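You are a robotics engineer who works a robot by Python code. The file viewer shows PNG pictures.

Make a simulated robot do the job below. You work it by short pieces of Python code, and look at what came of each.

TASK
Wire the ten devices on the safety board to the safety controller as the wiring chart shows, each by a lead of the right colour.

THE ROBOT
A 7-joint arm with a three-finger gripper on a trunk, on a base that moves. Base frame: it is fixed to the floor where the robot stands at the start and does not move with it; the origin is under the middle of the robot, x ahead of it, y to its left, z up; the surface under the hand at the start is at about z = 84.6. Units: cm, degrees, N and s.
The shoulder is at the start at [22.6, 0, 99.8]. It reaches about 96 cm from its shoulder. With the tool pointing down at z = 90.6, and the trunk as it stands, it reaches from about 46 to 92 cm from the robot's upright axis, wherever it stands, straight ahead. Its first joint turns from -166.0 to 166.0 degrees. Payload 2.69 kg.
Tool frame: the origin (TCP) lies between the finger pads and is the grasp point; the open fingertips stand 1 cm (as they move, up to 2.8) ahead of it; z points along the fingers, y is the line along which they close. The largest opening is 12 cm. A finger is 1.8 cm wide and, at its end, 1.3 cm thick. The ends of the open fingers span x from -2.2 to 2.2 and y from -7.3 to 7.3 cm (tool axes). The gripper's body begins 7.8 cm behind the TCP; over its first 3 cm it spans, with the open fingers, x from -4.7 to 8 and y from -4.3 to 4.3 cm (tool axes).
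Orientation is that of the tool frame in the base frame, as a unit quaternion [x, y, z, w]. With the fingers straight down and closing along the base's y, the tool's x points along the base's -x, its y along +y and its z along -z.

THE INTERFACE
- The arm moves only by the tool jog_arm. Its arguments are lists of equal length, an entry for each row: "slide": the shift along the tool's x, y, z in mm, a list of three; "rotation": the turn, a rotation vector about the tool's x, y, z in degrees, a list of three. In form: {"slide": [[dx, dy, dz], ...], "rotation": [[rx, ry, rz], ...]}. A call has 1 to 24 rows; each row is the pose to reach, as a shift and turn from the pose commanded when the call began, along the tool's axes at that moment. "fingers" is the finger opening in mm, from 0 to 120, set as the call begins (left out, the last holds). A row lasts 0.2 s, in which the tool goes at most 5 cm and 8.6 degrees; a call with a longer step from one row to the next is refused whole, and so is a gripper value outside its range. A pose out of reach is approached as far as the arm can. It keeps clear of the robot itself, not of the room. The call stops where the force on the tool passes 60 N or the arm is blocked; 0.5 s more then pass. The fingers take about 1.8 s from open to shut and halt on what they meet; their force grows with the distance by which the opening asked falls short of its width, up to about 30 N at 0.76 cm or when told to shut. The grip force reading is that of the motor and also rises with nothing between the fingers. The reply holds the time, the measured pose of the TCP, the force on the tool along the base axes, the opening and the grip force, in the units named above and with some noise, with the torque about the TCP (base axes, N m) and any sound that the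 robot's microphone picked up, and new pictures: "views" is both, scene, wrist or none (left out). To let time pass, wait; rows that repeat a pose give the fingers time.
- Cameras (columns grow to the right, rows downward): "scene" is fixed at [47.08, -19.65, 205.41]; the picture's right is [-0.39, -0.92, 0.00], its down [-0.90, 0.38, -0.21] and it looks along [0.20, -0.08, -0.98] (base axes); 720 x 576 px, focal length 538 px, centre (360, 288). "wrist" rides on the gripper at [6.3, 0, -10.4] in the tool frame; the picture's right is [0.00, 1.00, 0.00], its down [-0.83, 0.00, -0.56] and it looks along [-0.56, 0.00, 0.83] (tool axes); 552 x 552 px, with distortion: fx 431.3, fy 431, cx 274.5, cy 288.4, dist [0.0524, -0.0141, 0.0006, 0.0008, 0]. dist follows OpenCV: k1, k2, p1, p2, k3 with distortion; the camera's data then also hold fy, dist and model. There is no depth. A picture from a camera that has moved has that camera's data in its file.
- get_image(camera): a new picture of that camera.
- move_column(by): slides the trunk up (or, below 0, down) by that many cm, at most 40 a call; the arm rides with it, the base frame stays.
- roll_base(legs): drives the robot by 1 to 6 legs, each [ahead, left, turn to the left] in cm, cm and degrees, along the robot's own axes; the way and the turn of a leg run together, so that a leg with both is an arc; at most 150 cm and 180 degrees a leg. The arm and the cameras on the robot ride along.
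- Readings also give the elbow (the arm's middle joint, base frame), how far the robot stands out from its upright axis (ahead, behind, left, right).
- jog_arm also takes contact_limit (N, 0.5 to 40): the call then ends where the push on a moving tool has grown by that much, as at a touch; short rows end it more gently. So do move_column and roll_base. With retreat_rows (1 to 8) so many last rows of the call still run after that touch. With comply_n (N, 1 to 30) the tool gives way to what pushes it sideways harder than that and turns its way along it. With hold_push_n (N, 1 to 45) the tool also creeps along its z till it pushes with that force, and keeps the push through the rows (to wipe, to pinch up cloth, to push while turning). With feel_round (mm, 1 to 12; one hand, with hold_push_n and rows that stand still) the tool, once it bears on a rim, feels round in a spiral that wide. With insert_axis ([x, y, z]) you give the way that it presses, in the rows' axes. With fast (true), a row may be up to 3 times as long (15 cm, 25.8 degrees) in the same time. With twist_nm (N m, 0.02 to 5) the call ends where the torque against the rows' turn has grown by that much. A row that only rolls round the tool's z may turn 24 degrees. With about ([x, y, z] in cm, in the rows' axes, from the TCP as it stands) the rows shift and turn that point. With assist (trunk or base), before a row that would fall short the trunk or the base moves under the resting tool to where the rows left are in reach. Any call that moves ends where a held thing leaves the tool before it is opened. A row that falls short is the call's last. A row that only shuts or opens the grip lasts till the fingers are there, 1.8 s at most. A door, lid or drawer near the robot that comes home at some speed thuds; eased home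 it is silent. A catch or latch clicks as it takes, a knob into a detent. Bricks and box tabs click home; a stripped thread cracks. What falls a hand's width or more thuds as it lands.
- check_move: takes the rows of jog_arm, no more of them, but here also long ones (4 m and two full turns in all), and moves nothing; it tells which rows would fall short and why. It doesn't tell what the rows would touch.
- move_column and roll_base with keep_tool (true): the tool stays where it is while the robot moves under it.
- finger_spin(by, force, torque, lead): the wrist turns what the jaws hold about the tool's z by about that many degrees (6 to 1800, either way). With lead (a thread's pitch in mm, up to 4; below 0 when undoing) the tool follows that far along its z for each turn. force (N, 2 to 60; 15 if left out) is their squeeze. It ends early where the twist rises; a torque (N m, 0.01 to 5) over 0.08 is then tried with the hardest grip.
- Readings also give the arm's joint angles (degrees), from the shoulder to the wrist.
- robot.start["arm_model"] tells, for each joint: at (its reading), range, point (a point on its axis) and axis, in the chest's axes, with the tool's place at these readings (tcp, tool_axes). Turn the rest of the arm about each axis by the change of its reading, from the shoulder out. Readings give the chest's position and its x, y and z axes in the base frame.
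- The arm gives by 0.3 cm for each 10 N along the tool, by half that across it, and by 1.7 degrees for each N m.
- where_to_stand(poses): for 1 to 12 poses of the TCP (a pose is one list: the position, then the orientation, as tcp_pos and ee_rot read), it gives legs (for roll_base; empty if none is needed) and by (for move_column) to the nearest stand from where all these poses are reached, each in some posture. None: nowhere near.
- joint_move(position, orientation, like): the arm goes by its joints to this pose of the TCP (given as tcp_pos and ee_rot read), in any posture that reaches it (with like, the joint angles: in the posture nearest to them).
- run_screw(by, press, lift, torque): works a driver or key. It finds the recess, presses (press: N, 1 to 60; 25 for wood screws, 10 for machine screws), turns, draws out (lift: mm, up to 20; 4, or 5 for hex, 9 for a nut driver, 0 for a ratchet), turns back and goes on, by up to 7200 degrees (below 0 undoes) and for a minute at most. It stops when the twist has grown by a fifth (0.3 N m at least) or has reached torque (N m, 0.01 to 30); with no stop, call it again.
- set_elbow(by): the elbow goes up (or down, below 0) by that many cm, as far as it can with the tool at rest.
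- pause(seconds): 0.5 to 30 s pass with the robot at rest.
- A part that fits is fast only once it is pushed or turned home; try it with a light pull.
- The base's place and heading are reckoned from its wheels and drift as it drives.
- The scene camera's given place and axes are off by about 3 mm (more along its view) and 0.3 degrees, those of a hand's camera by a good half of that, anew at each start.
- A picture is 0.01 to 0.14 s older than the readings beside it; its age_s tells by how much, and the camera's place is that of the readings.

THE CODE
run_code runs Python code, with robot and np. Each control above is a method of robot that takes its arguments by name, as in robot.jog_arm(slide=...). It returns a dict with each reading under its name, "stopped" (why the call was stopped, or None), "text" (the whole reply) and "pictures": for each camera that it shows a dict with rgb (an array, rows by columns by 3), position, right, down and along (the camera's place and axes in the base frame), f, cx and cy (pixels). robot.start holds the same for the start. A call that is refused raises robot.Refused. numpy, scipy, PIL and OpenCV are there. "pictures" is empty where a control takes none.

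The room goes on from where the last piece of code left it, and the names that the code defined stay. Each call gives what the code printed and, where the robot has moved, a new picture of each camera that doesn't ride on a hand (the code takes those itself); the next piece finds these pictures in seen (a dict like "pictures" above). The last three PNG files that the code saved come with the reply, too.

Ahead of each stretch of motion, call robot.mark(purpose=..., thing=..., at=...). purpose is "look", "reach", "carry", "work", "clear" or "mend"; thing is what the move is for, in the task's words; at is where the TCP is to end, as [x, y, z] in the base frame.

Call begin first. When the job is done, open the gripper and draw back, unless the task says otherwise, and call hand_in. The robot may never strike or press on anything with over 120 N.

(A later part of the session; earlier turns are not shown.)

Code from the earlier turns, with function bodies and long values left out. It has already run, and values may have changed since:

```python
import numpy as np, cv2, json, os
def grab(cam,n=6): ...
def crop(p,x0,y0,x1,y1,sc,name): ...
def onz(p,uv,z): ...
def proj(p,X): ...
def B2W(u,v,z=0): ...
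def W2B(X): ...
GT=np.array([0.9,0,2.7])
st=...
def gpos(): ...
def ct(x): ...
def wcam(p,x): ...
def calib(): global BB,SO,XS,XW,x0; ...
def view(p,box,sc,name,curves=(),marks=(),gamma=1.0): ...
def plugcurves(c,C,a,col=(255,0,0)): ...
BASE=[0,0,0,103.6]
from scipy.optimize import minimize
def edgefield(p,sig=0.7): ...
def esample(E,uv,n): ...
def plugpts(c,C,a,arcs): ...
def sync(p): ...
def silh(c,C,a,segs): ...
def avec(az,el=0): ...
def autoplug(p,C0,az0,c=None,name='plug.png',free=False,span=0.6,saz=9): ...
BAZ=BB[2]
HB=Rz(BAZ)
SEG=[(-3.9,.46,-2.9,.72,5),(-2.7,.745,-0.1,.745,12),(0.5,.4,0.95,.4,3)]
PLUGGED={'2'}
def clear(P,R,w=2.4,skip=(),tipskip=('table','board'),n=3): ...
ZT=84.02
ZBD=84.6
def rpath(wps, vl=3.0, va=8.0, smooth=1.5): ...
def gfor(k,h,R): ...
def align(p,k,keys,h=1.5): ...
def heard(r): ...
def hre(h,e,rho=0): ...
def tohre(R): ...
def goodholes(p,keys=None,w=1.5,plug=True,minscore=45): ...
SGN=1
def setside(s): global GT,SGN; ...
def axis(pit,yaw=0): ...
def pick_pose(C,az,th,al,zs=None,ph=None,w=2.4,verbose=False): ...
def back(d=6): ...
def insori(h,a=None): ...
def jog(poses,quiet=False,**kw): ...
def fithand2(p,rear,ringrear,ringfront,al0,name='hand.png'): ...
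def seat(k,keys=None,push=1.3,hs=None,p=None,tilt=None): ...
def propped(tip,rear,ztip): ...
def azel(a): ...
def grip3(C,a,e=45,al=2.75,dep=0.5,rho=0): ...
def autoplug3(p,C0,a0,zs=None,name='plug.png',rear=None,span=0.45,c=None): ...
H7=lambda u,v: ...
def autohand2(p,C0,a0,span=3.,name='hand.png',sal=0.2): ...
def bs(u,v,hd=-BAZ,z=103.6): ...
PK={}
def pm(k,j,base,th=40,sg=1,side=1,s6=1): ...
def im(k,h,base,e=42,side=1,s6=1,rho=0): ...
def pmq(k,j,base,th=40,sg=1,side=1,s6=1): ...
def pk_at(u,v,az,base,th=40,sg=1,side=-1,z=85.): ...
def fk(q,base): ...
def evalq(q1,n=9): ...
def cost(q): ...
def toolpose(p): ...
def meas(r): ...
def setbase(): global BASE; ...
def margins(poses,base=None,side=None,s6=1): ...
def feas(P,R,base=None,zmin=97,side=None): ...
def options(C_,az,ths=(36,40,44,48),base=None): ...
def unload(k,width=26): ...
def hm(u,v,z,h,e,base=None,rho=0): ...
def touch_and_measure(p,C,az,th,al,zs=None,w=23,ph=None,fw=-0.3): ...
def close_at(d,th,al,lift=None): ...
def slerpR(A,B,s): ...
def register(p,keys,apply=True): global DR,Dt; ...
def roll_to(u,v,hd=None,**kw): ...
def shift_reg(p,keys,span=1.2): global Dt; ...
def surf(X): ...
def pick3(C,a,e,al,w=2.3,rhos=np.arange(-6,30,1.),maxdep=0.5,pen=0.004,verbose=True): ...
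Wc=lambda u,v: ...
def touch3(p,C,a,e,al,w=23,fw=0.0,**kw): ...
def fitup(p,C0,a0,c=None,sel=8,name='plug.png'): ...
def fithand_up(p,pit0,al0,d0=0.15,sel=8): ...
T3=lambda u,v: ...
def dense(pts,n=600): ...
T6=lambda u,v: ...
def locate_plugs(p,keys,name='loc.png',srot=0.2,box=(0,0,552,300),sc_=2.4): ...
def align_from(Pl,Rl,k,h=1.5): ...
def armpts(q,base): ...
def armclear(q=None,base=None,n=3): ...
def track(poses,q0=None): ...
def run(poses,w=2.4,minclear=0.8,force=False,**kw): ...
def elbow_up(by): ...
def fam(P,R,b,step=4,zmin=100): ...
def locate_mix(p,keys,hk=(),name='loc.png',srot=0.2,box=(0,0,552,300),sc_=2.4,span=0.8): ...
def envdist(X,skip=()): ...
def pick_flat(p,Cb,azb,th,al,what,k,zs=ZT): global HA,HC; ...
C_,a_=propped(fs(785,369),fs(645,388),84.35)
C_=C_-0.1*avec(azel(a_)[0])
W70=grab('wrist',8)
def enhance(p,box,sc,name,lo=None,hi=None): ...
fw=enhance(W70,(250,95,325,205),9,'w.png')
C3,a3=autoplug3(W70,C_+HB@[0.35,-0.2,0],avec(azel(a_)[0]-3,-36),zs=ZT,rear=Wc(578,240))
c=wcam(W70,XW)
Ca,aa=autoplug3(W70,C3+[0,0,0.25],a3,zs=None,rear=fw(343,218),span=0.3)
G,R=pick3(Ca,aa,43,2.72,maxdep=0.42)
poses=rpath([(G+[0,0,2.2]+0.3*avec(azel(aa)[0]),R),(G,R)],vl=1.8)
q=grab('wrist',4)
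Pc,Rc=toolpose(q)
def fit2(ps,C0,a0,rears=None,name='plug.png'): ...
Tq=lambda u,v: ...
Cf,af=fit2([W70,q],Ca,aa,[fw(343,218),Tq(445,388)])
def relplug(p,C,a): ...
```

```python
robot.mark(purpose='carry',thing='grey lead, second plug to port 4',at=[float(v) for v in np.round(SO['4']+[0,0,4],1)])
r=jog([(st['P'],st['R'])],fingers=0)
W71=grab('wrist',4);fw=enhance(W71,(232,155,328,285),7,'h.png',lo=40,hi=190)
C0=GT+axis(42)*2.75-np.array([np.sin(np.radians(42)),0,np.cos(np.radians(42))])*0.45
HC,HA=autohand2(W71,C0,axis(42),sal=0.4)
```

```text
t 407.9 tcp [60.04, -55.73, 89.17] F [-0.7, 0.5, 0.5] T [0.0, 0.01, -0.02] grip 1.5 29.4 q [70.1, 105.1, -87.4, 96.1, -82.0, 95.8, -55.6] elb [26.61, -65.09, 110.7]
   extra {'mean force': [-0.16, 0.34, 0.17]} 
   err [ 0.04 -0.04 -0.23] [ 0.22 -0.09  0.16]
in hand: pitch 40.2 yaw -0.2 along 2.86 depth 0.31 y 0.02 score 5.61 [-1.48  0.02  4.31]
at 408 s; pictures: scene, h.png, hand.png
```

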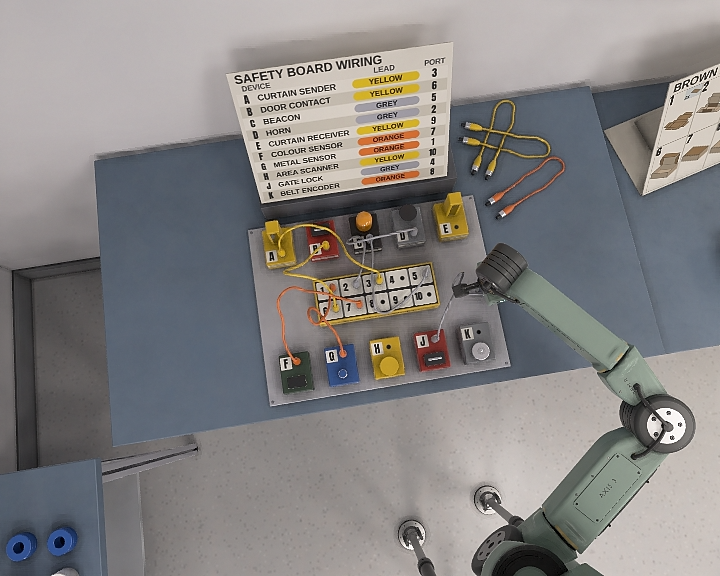

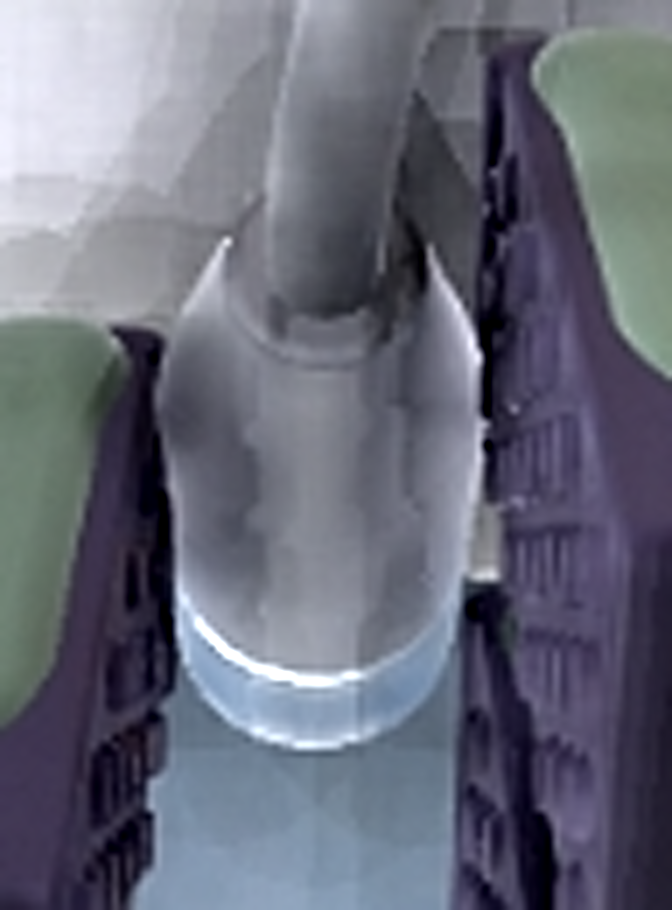

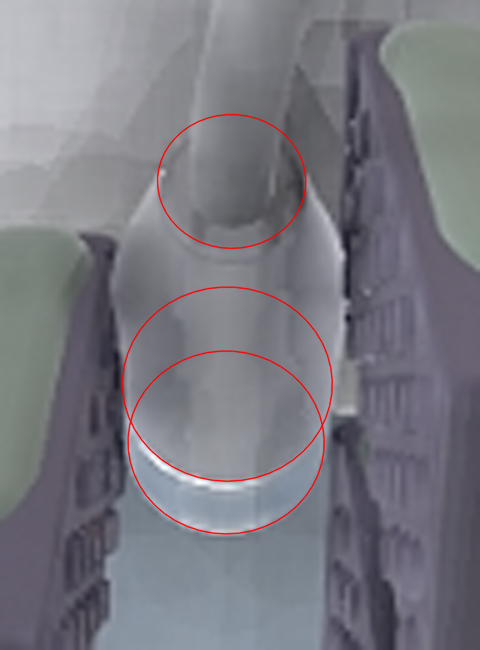

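```python
HC,HA=fithand2(W71,H7(325,272),[H7(320,678),H7(215,628),H7(420,638)],[H7(320,750),H7(215,705),H7(420,712)],2.8)
for h in (10,20,28,35):
    Ri=insori(h);print(h,clear(SO['4']-Ri@HC,Ri,1.5,n=3),clear(SO['4']-Ri@HC,Ri,2.3,tipskip=('ctl',),n=2),feas(SO['4']-Ri@HC,Ri))
sync(W71);Ri=insori(27);R0=st['R']
wps=[(gpos()+HB@[-0.3,-0.5,5],R0),(B2W(-5,-19,101),slerpR(R0,Ri,0.5)),(B2W(-0.5,-8,102),Ri),(B2W(2.3,-5.5,99),Ri),(gfor('4',5.0,Ri),Ri)]
poses=rpath(wps,vl=3.0,va=8.4)
r=run(poses,w=1.5,minclear=0.5)
if r:
    W72=grab('wrist',2);crop(W72,0,0,552,552,2,'w.png');S2=grab('scene',2);fs=view(S2,(340,230,540,390),5,'s.png');HC2,HA2=autohand2(W72,HC,HA)
```

```text
pitch 41.3 yaw 0.2 along 2.89 depth 0.35 y 0.04 [-0.12 -0.59  0.18  1.7   1.56  0.62  1.1   0.7   0.74  0.72]
10 [(0.55, 'tips', 'ctl'), (2.34, 'tips', 'plug3'), (2.37, 'tips', 'plug5')] [(1.95, 'tips', 'plug3'), (1.97, 'tips', 'plug5')] 22
20 [(0.55, 'tips', 'ctl'), (2.13, 'tips', 'plug5'), (2.29, 'links', 'plug5')] [(1.73, 'tips', 'plug5'), (2.0, 'links', 'plug5')] 23
28 [(0.55, 'tips', 'ctl'), (1.75, 'links', 'plug5'), (1.84, 'tips', 'plug5')] [(1.44, 'links', 'plug5'), (1.44, 'tips', 'plug5')] 25
35 [(0.55, 'tips', 'ctl'), (1.26, 'links', 'plug5'), (1.5, 'tips', 'plug5')] [(0.92, 'links', 'plug5'), (1.1, 'tips', 'plug5')] 28
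16 rows; clear (2.46, 'tips', 'plug5', 15) arm (14.7, 'plugJ', 19, 15) margins [18, 16, 16, 17, 19, 20, 22, 24, 28, 30, 31, 27, 25, 26, 26, 26] q end [  76.  101.  -78.  119. -103.   54.   40.]
every row is in reach
t 411.5 tcp [67.73, -39.5, 97.72] F [0.5, 0.3, 0.1] T [-0.01, 0.02, 0.02] grip 1.5 29.8 q [76.7, 104.5, -79.3, 119.9, -101.8, 51.7, 41.6] elb [22.95, -66.78, 111.09]
   err [-0.02 -0.14 -0.07] [-0.13  0.16  0.09]
arm clear now [(14.8, 'plugJ', 19)]
in hand: pitch 41.1 yaw 0.0 along 2.87 depth 0.33 y 0.03 score 5.16 [-1.48  0.03  4.34]
at 412 s; pictures: scene, w.png, s.png, hand.png
```

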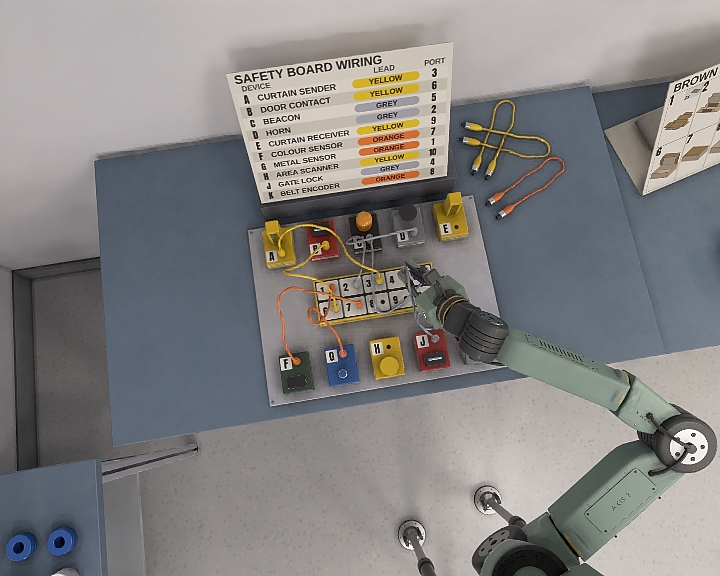

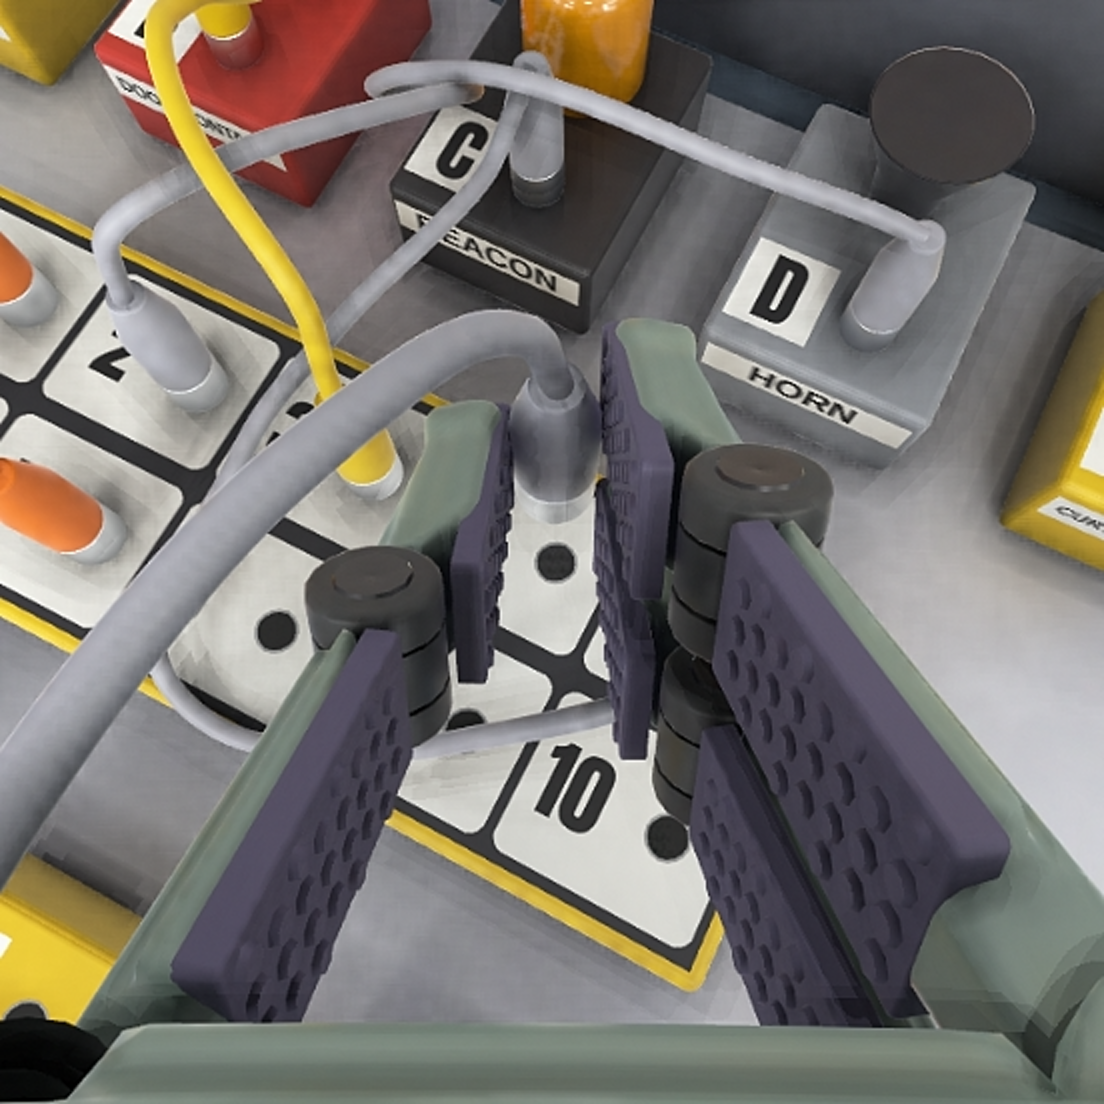

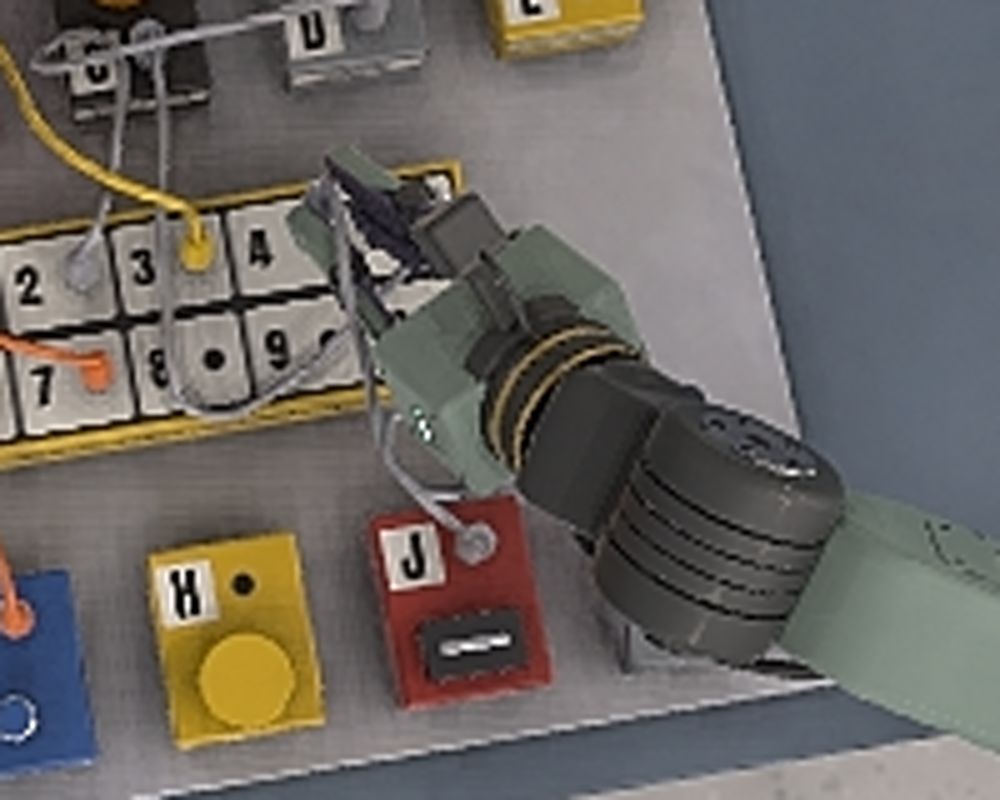

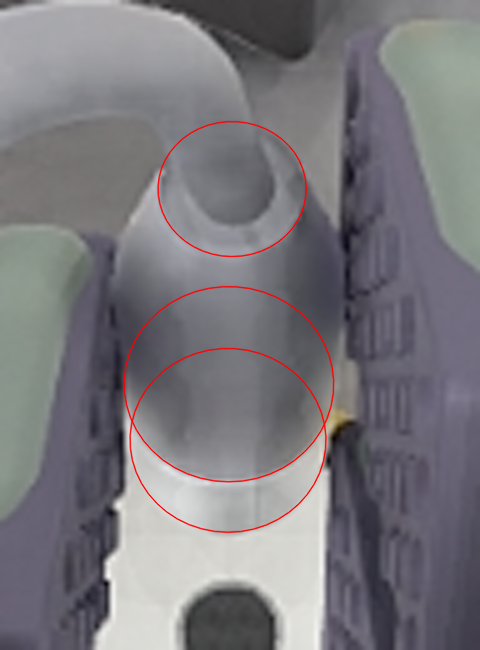

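```python
HC,HA=HC2,HA2
r=align(W72,'4',['4','8','10'])
p=grab('wrist',2);hs=goodholes(p);view(p,(0,100,552,552),2,'w0.png')
p=seat('4',hs=hs,p=p);print(heard(st['last']),armclear())
view(p,(0,60,552,500),2,'w.png');S2=grab('scene',4);fs=view(S2,(340,230,540,390),5,'s.png')
```

```text
holes {'4': ([0.18, -0.04], 90)}
locate shift [-0.18  0.04 -0.    0.    0.    0.  ] res 0.00
now: ring - hole [0.09 0.06 5.09] axis [-0.01  0.   -1.  ]
t 412.7 tcp [67.77, -39.57, 94.1] F [-0.1, -0.8, 1.1] T [-0.02, 0.05, 0.03] grip 1.5 30.2 q [76.7, 101.8, -83.3, 121.6, -107.6, 50.1, 43.8] elb [23.01, -67.37, 109.13]
   err [ 0.04 -0.2  -0.17] [0.06 0.33 0.08]
holes {'8': ([-0.1, -0.13], 68)}
locate shift [ 0.1   0.13  0.    0.   -0.   -0.  ] res 0.00
ring - hole [ 0.03 -0.    1.45]
t 414.5 tcp [67.75, -39.61, 93.39] F [0.7, 0.3, 3.0] T [-0.03, 0.01, -0.01] grip 1.5 29.4 q [76.7, 101.1, -84.1, 122.3, -109.8, 49.9, 44.9] elb [22.91, -67.27, 108.76]
   err [-0.01 -0.24  0.01] [-0.24 -0.48 -0.05]
finger gap 0.55, tilt 0 -> 0.55
t 417.2 tcp [67.56, -39.57, 92.38] F [-1.1, -0.3, 20.3] T [0.04, -0.33, 0.03] grip 1.5 30.0 q [77.0, 99.4, -85.5, 123.1, -113.4, 48.9, 46.0] elb [22.79, -67.31, 107.36]
   extra {'heard': 'snap'} 
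   err [-0.2 -0.2  0.9] [-0.04 -1.75  0.1 ]
snap [(9.2, 'plugJ', 19), (10.9, 'Ktop', 19), (11.6, 'Jtop', 19)]
at 417 s; pictures: scene, w0.png, w.png, s.png
```

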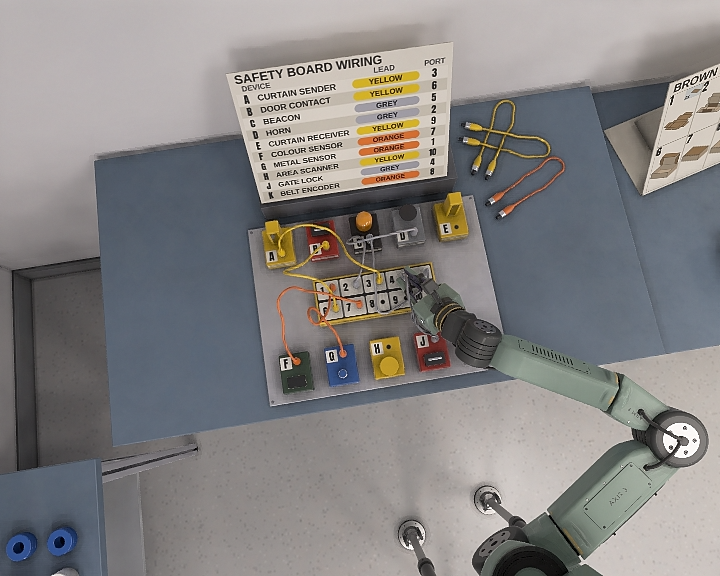

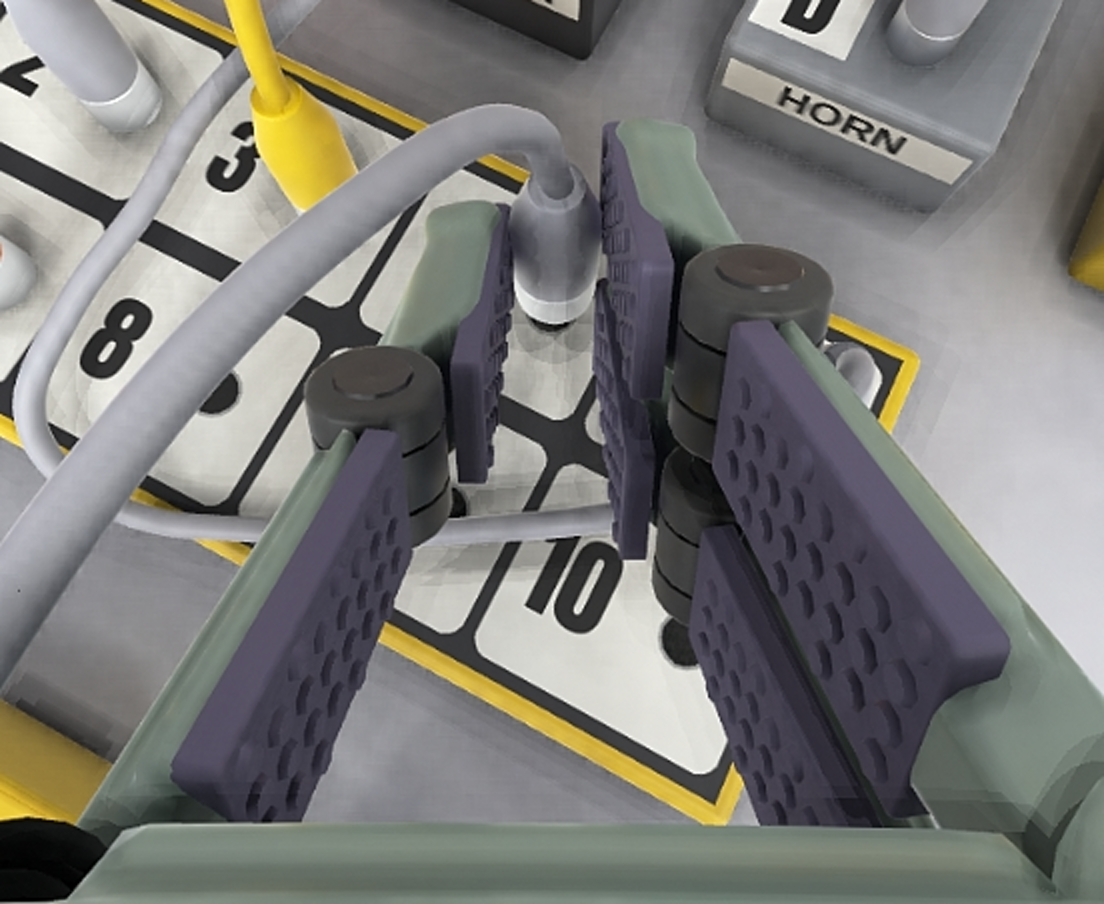

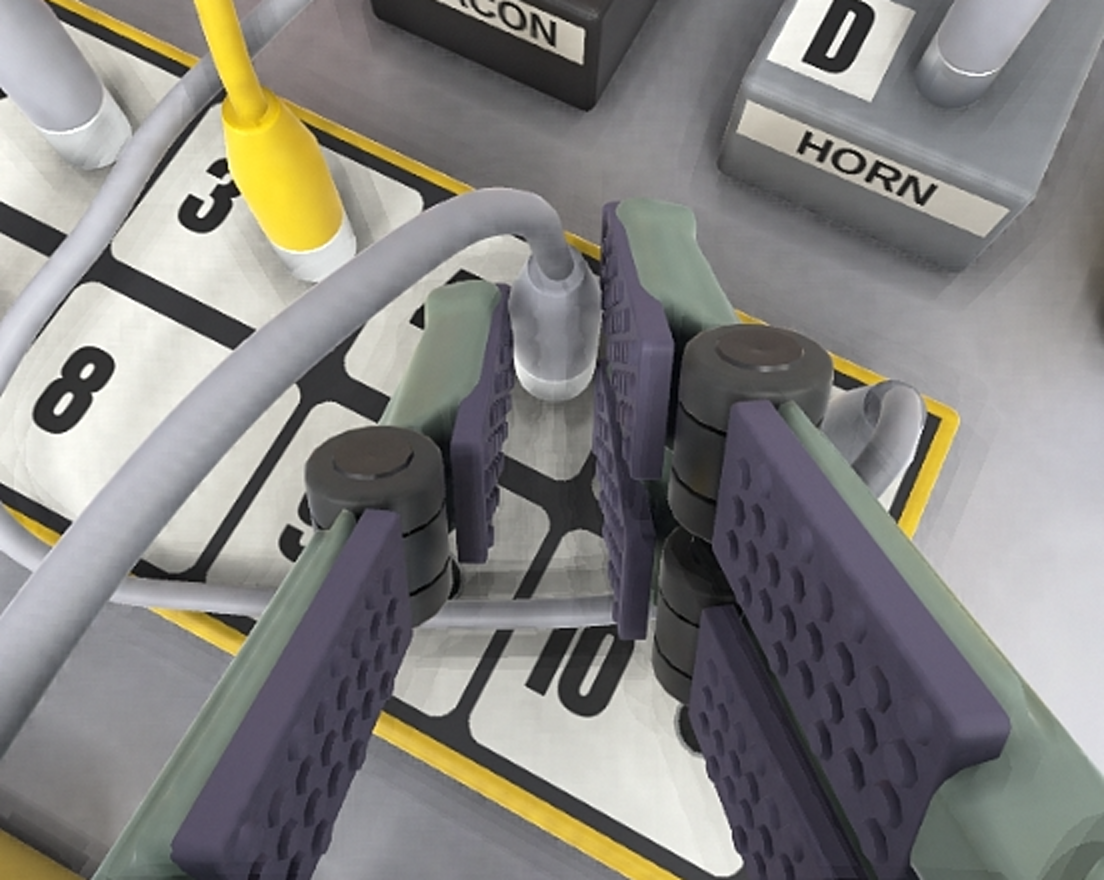

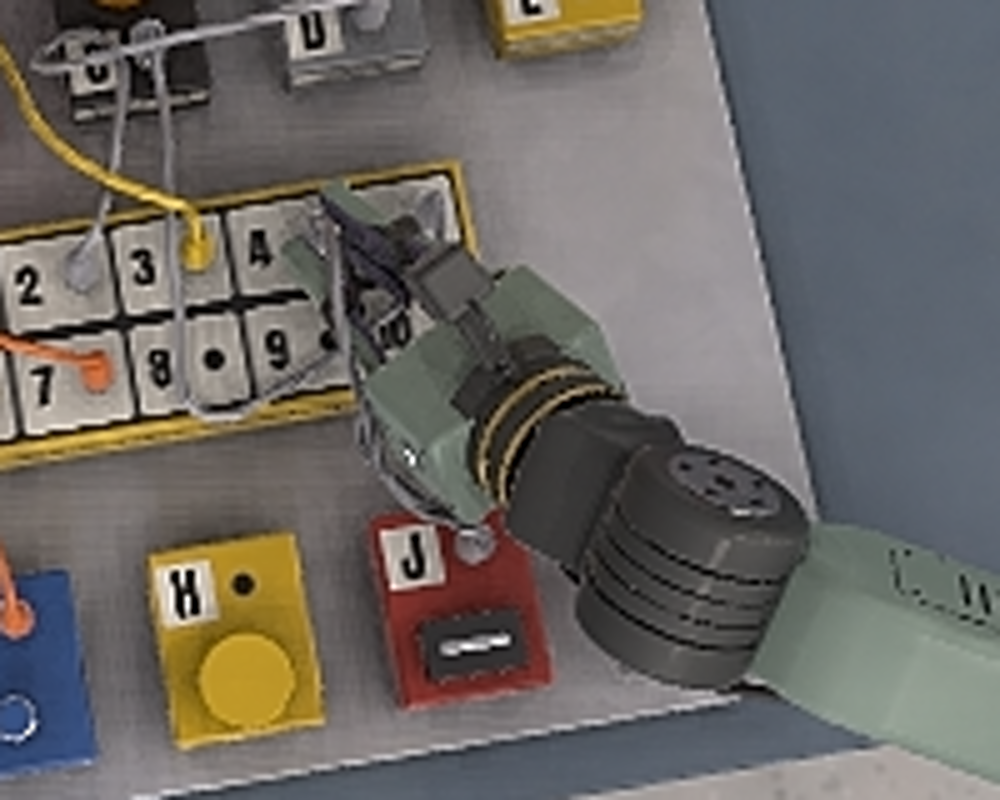

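```python
PLUGGED.add('4')
for u in (-56,-59,-62,-65):
    for v in (-55,-48,-41,-34,-27):
        b=bs(u,v,13.5,102.5)
        print((u,v),'o2',[pm('o2',1,b,th,1,-1) for th in (38,42)],'y2',[pm('y2',j,b,40,1,-1) for j in (0,1)],'K',[im('K',h,b,side=-1) for h in (90,105,120,135)],'2nd',[pk_at(-3,-36,a,b,th) for a,th in ((-90,38),(-60,38),(-90,10))],'8',[im('8',h,b,side=-1) for h in (60,75,90)])
for k,hh in (('K',(75,90,105,120,135,150)),('8',(30,45,60,75,90,105))):
  for h in hh:
    R_=hre(h,41);P=SO[k]+[0,0,2.6]-R_@np.array([.9,0,2.7]);print(k,h,clear(P,R_,2.3,tipskip=('ctl','K'),n=2))
```

```text
(-56, -55) o2 [21, 22] y2 [30, 28] K [-1, 3, 12, 22] 2nd [6, 6, 6] 8 [21, 23, 29]
(-56, -48) o2 [19, 20] y2 [28, 32] K [-1, 0, 9, 18] 2nd [6, -1, 1] 8 [11, 14, 21]
(-56, -41) o2 [15, 15] y2 [18, 30] K [-1, 0, 8, 16] 2nd [5, -1, -1] 8 [2, 7, 14]
(-56, -34) o2 [12, 12] y2 [-1, 27] K [-1, 4, 10, 17] 2nd [0, -1, -1] 8 [-1, 2, 10]
(-56, -27) o2 [8, 7] y2 [-1, 21] K [3, 9, 15, 20] 2nd [-1, -1, 1] 8 [-1, 0, 8]
(-59, -55) o2 [19, 20] y2 [-1, 32] K [-1, 8, 17, 27] 2nd [6, 8, 11] 8 [24, 27, 34]
(-59, -48) o2 [17, 18] y2 [-1, 30] K [-1, 5, 14, 23] 2nd [6, 1, 5] 8 [14, 18, 26]
(-59, -41) o2 [13, 14] y2 [-1, 27] K [-1, 6, 14, 21] 2nd [6, -1, 3] 8 [6, 11, 19]
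(-59, -34) o2 [10, 9] y2 [-1, -1] K [1, 8, 16, 22] 2nd [5, -1, 3] 8 [0, 7, 15]
(-59, -27) o2 [5, 2] y2 [-1, -1] K [7, 14, 20, 20] 2nd [3, -1, 6] 8 [-1, 5, 14]
(-62, -55) o2 [17, 17] y2 [-1, -1] K [4, 13, 23, 32] 2nd [6, 9, 15] 8 [28, 31, 39]
(-62, -48) o2 [14, 15] y2 [-1, -1] K [2, 11, 20, 29] 2nd [6, 5, 10] 8 [18, 23, 31]
(-62, -41) o2 [11, 11] y2 [-1, -1] K [2, 11, 19, 27] 2nd [6, 0, 8] 8 [10, 16, 25]
(-62, -34) o2 [6, 4] y2 [-1, -1] K [5, 13, 21, 24] 2nd [8, -1, 8] 8 [5, 12, 21]
(-62, -27) o2 [-1, -1] y2 [-1, -1] K [11, 18, 25, 19] 2nd [8, -1, 10] 8 [2, 10, 19]
(-65, -55) o2 [13, 12] y2 [-1, -1] K [9, 18, 28, 34] 2nd [6, 9, 17] 8 [32, 36, 44]
(-65, -48) o2 [10, 8] y2 [-1, -1] K [7, 16, 25, 30] 2nd [6, 10, 15] 8 [22, 28, 36]
(-65, -41) o2 [4, 1] y2 [-1, -1] K [7, 16, 25, 28] 2nd [6, 4, 13] 8 [15, 21, 30]
(-65, -34) o2 [-1, -1] y2 [-1, -1] K [10, 19, 27, 23] 2nd [9, 1, 13] 8 [10, 17, 26]
(-65, -27) o2 [-1, -1] y2 [-1, -1] K [16, 23, 25, 18] 2nd [11, 1, 15] 8 [7, 15, 25]
K 75 [(-0.01, 'tips', 'Ktop'), (2.99, 'links', 'Ktop')]
K 90 [(0.23, 'tips', 'Ktop'), (3.82, 'tips', 'board')]
K 105 [(0.63, 'tips', 'Ktop'), (3.82, 'tips', 'board')]
K 120 [(1.09, 'tips', 'Ktop'), (3.82, 'tips', 'board')]
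K 135 [(1.67, 'tips', 'Ktop'), (3.82, 'tips', 'board')]
K 150 [(2.21, 'tips', 'Ktop'), (3.82, 'tips', 'board')]
8 30 [(2.2, 'box', 'plugJ'), (2.47, 'tips', 'plug3')]
8 45 [(1.88, 'tips', 'plug3'), (2.04, 'box', 'plugJ')]
8 60 [(1.49, 'tips', 'plug3'), (2.37, 'box', 'plugJ')]
8 75 [(1.37, 'tips', 'plug3'), (2.17, 'links', 'plug4')]
8 90 [(0.68, 'links', 'plug4'), (1.42, 'tips', 'plug3')]
8 105 [(-0.27, 'links', 'plug4'), (0.59, 'box', 'plug5')]
at 417 s; pictures: none, as the robot has not moved
```

```python
unload('4',width=23)
setside(1);C_,az=PK['o2',1];G,R=pick_pose(C_,az,41,2.52,ZT);Rv=pick_pose(C_,az,33,2.6,ZT,ph=8)[1];print(tohre(Rv))
robot.mark(purpose='reach',thing='orange lead, first plug (for belt encoder K)',at=[float(v) for v in np.round(G-R@GT,1)])
poses=rpath([back(4),(B2W(-2,-11,98.5),hre(32,43,5)),(B2W(-6,-19,104),hre(55,48,50)),(B2W(-9,-19,104),hre(80,52,95))],vl=3.0,va=8.4)
r=run(poses,w=2.3,minclear=0.3)
if r:
    d=B2W(-59,-52,0)-[BASE[0],BASE[1],0]
    cl=[(armclear(base=[BASE[0]+d[0]*s,BASE[1]+d[1]*s,BASE[2],102],n=1)[0],clear(st['P']+d*s,st['R'],n=1)[0]) for s in (.33,.66,1)];print(cl)
    S2=grab('scene',4);fs=view(S2,(330,210,530,380),6,'s.png');W73=grab('wrist',1);crop(W73,0,0,552,552,2,'w.png')
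```

```text
t 417.8 tcp [67.65, -39.5, 92.35] F [-0.7, 0.9, 6.1] T [0.04, -0.04, 0.05] grip 1.5 29.4 q [76.8, 99.9, -85.1, 122.7, -111.8, 49.4, 45.4] elb [22.86, -67.38, 108.2]
   err [-0.11 -0.13  0.01] [-0.08 -0.98 -0.  ]
[ 127.3   56.2 -165.5]
13 rows; clear (0.61, 'tips', 'plug4', 0) arm (10.6, 'plugJ', 19, 0) margins [23, 21, 21, 22, 25, 29, 33, 35, 32, 28, 27, 26, 25] q end [ 88. 103. -67.  96. -44.  87.  47.]
every row is in reach
t 421.9 tcp [54.3, -50.57, 105.75] F [0.3, -0.5, -0.1] T [0.01, -0.02, 0.02] grip 2.27 0.0 q [89.7, 104.9, -68.6, 96.8, -42.0, 84.7, 45.4] elb [14.79, -68.08, 111.99]
   err [-0.1  -0.19 -0.43] [-0.12  0.19 -0.05]
arm clear now [(27.3, 'table', 9)]
[((24.6, 'table', 6), (17.22, 'tips', 'K')), ((21.1, 'table', 0), (21.38, 'links', 'table')), ((17.7, 'table', 0), (21.38, 'links', 'table'))]
at 422 s; pictures: scene, s.png, w.png
```

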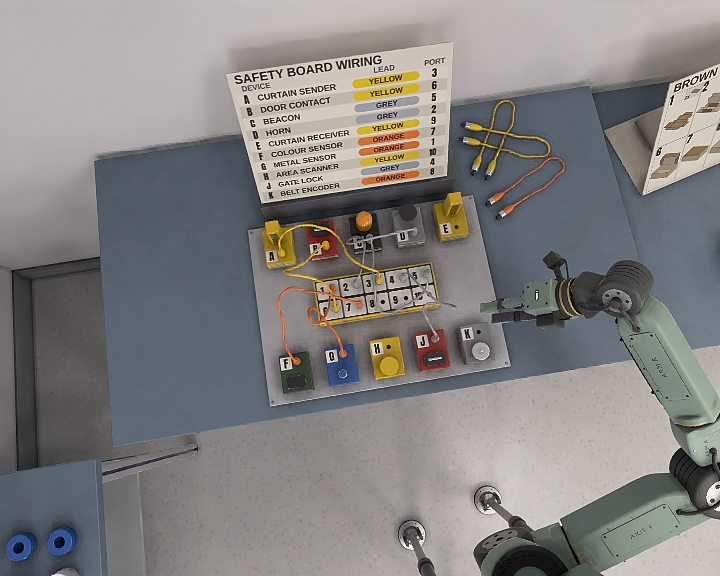

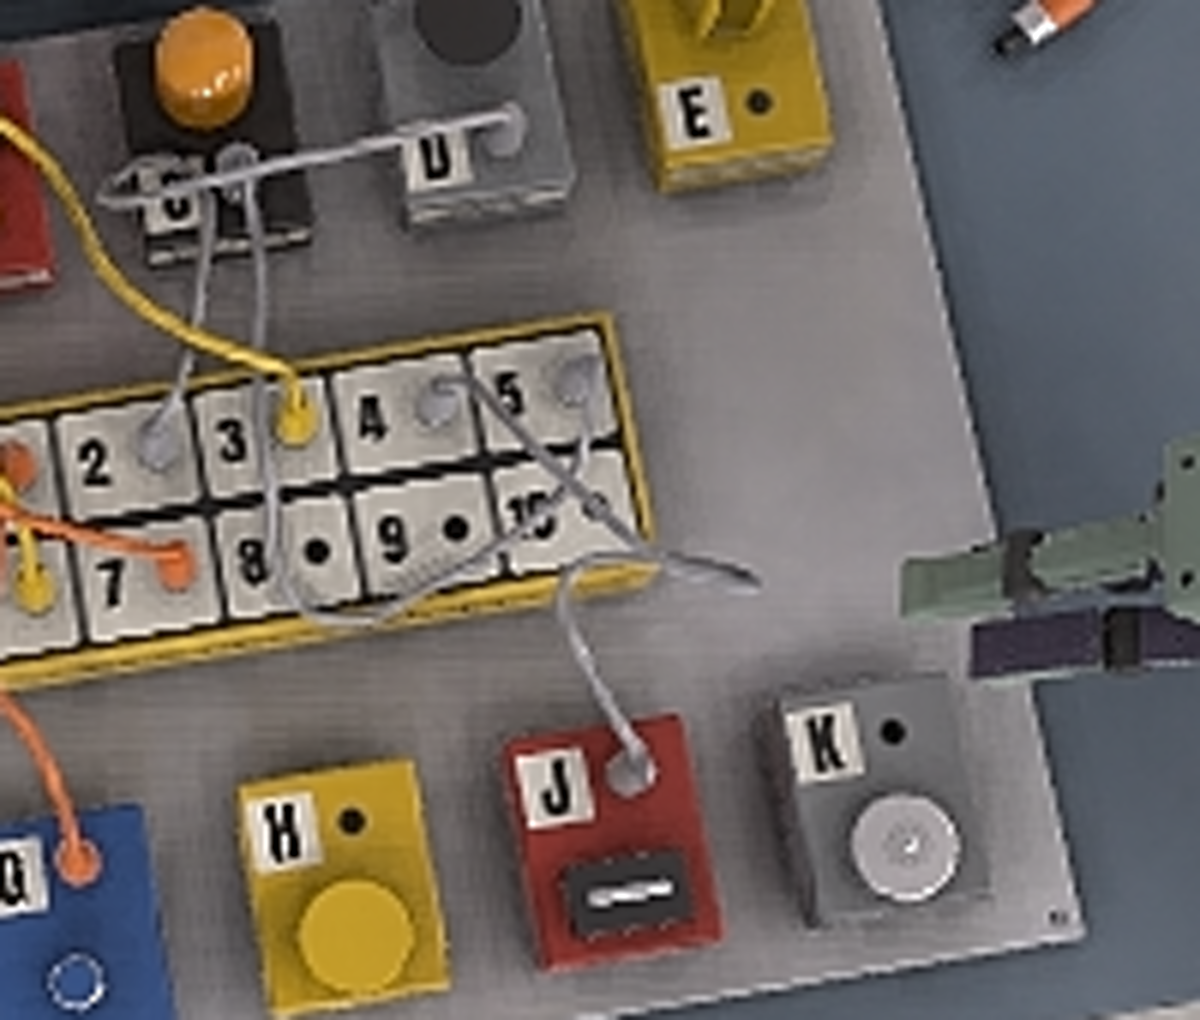

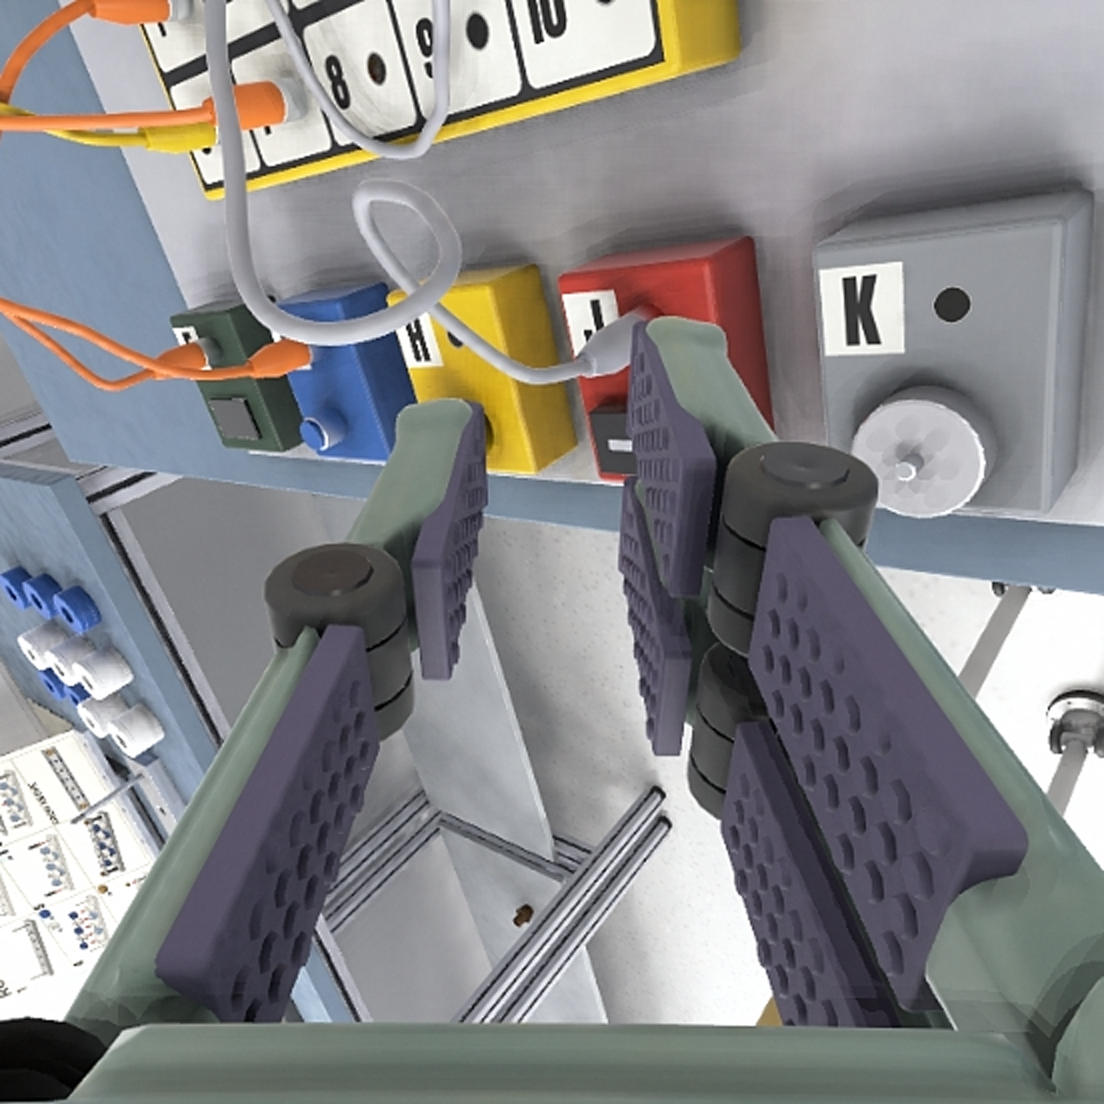

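```python
S4=S2
r=roll_to(-59,-52)
poses=rpath([(B2W(13,-41,98),slerpR(st['R'],Rv,0.7)),(G+[0,0,6.5]-2*avec(az),Rv)],vl=3.0,va=8.4)
r=run(poses,w=2.3)
if r:
    W74=grab('wrist',1);view(W74,(0,0,552,552),1.5,'w.png',plugcurves(wcam(W74,XW),C_,avec(az)));Cb,azb=autoplug(W74,C_,az,free=True,span=1.2)
```

```text
t 425.3 tcp [65.9, -87.28, 105.98] F [-0.5, -0.2, 0.6] T [0.0, 0.01, -0.01] grip 2.27 0.0 q [89.9, 104.8, -68.5, 97.0, -42.1, 84.4, 45.5] elb [26.44, -105.16, 112.07]
base [-58.14 -52.9    0.  ] 14.015917703203664
grip at [ 10.98 -52.2  103.99]
11 rows; clear (10.13, 'links', 'table', 10) arm (11.7, 'sign', 18, 10) margins [25, 24, 24, 21, 22, 20, 20, 20, 20, 21, 21] q end [ 50. 109. -98.  72. -35.  90. 102.]
every row is in reach
t 428.2 tcp [76.81, -72.29, 93.62] F [-0.1, -0.3, -0.5] T [-0.04, 0.03, 0.01] grip 2.27 0.1 q [50.7, 105.3, -92.3, 73.6, -40.7, 92.2, 105.1] elb [47.63, -95.42, 111.1]
   err [-0.32 -0.09 -0.19] [0.1  0.05 0.13]
arm clear now [(11.9, 'sign', 18)]
free fit [-0.06 -0.51  1.4   0.77 -0.02] score 7.62
plug ring front [ 75.56 -67.06  84.76] [ 14.94 -31.64  84.76] az 102.8 shift [-0.07 -0.52  1.42] score 7.57
at 428 s; pictures: scene, w.png, plug.png
```

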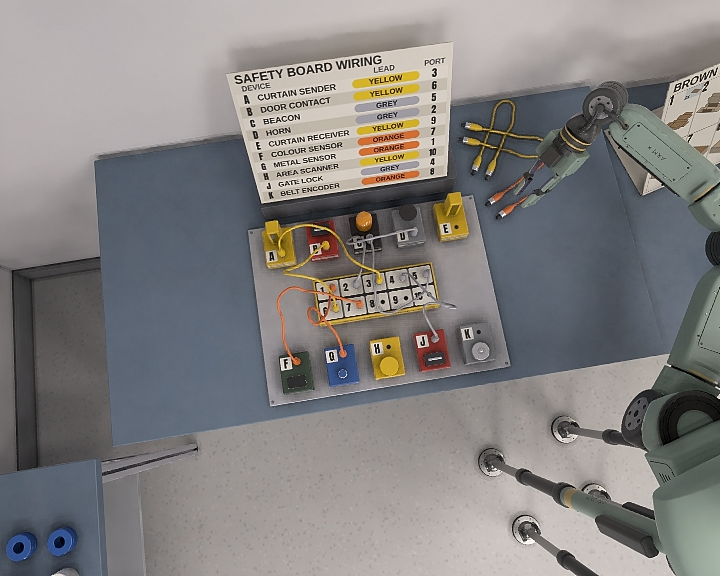

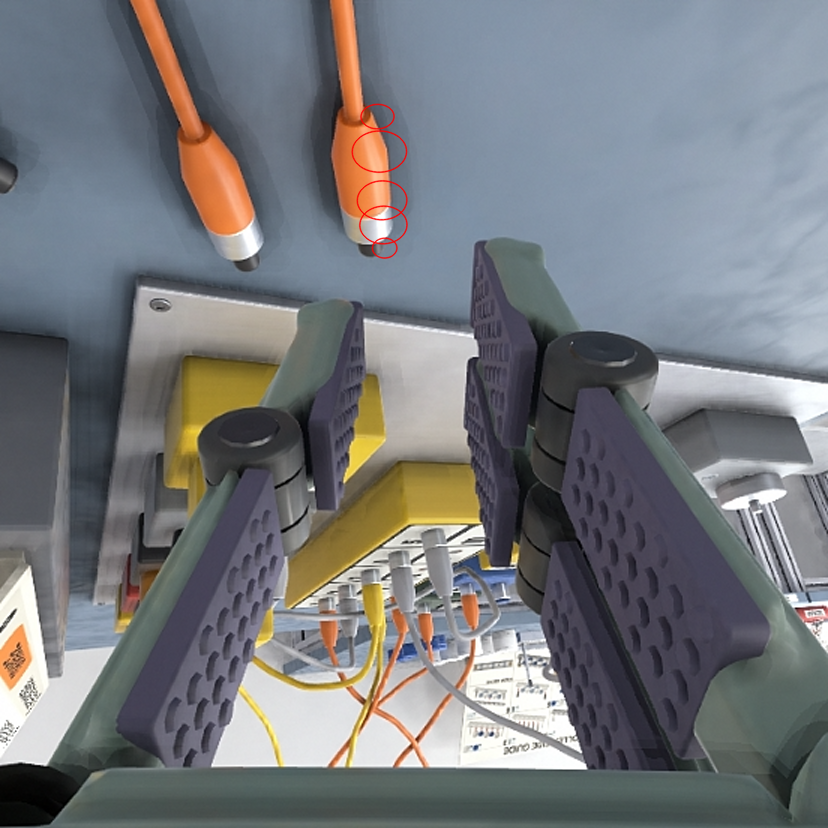

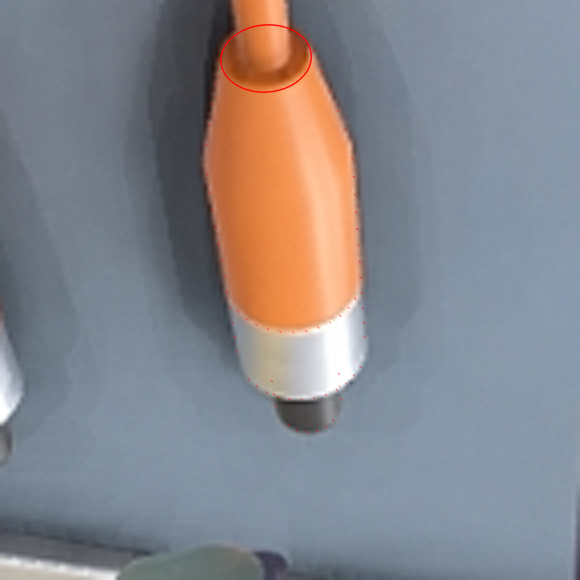

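```python
G,R=pick_pose(Cb,azb,41,2.52,ZT);ac=armclear(track([(G-R@GT,R)])[0]);print(ac)
if ac[0][0]>4:
    W75,ok=pick_flat(W74,Cb,azb,41,2.52,'orange lead, first plug to belt encoder K','K')
    if ok:
        print(tohre(st['R']))
        for h in (110,120,130):
            Ri=insori(h);print(h,clear(SO['K']-Ri@HC,Ri,1.5,n=3),feas(SO['K']-Ri@HC,Ri),feas(SO['K']+[0,0,5]-Ri@HC,Ri))
```

```text
[(9.7, 'wall', 19), (10.1, 'sign', 16), (13.4, 'table', 0)]
roll 15.0 depth 0.18
clear (3.22, 'links', 'table', 4) margin 21
every row is in reach
t 429.6 tcp [77.46, -70.45, 87.54] F [0.3, 0.1, 0.3] T [0.0, -0.01, 0.02] grip 2.27 0.1 q [45.6, 97.2, -95.8, 66.2, -38.3, 94.7, 103.8] elb [50.6, -93.52, 105.76]
   err [-0.2   0.04  0.08] [-0.    0.01 -0.02]
t 431.3 tcp [77.58, -70.4, 87.0] F [0.2, -0.4, 0.6] T [-0.01, -0.01, 0.0] grip 2.27 0.0 q [45.7, 97.0, -96.0, 66.4, -38.6, 94.4, 103.6] elb [50.52, -93.68, 105.32]
   extra {'stopped in row 6': "the force on the tool changed by as much as was asked; the commanded pose now lies on the row's line, as far along as the tool got"} 
   err [-0.08  0.09  0.34] [-0.1  -0.02 -0.19]
grip point - plan [-0.01  0.04  0.05] [0.   0.   0.05]
free fit [ 0.21  0.06 -0.23  0.97 -0.02] score 5.96
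plug ring front [ 75.46 -66.89  84.76] [ 14.8  -31.5   84.76] az 103.0 shift [0.19 0.06 0.14] score 5.84
along 2.66 lat 0.05 dyaw 0.1
t 432.0 tcp [77.57, -70.41, 87.03] F [0.3, 0.0, 1.5] T [0.0, 0.06, -0.04] grip 1.54 29.0 q [45.7, 97.0, -96.0, 66.3, -38.5, 94.5, 103.7] elb [50.51, -93.57, 105.43]
   extra {'mean force': [-0.42, 0.03, 0.56]} 
   err [-0.09  0.08 -0.13] [-0.04  0.02 -0.1 ]
in hand: pitch 40.5 yaw -0.3 along 2.62 depth 0.11 y 0.02 score 6.80 [-1.16  0.01  4.31]
[ 133.2   46.8 -157.8]
110 [(0.26, 'tips', 'K'), (0.88, 'tips', 'Ktop'), (3.8, 'links', 'K')] 8 10
120 [(0.26, 'tips', 'K'), (1.14, 'tips', 'Ktop'), (3.77, 'links', 'K')] 15 16
130 [(0.26, 'tips', 'K'), (1.44, 'tips', 'Ktop'), (3.88, 'links', 'K')] 21 22
at 432 s; pictures: scene, touch.png, plug.png, hand.png
```

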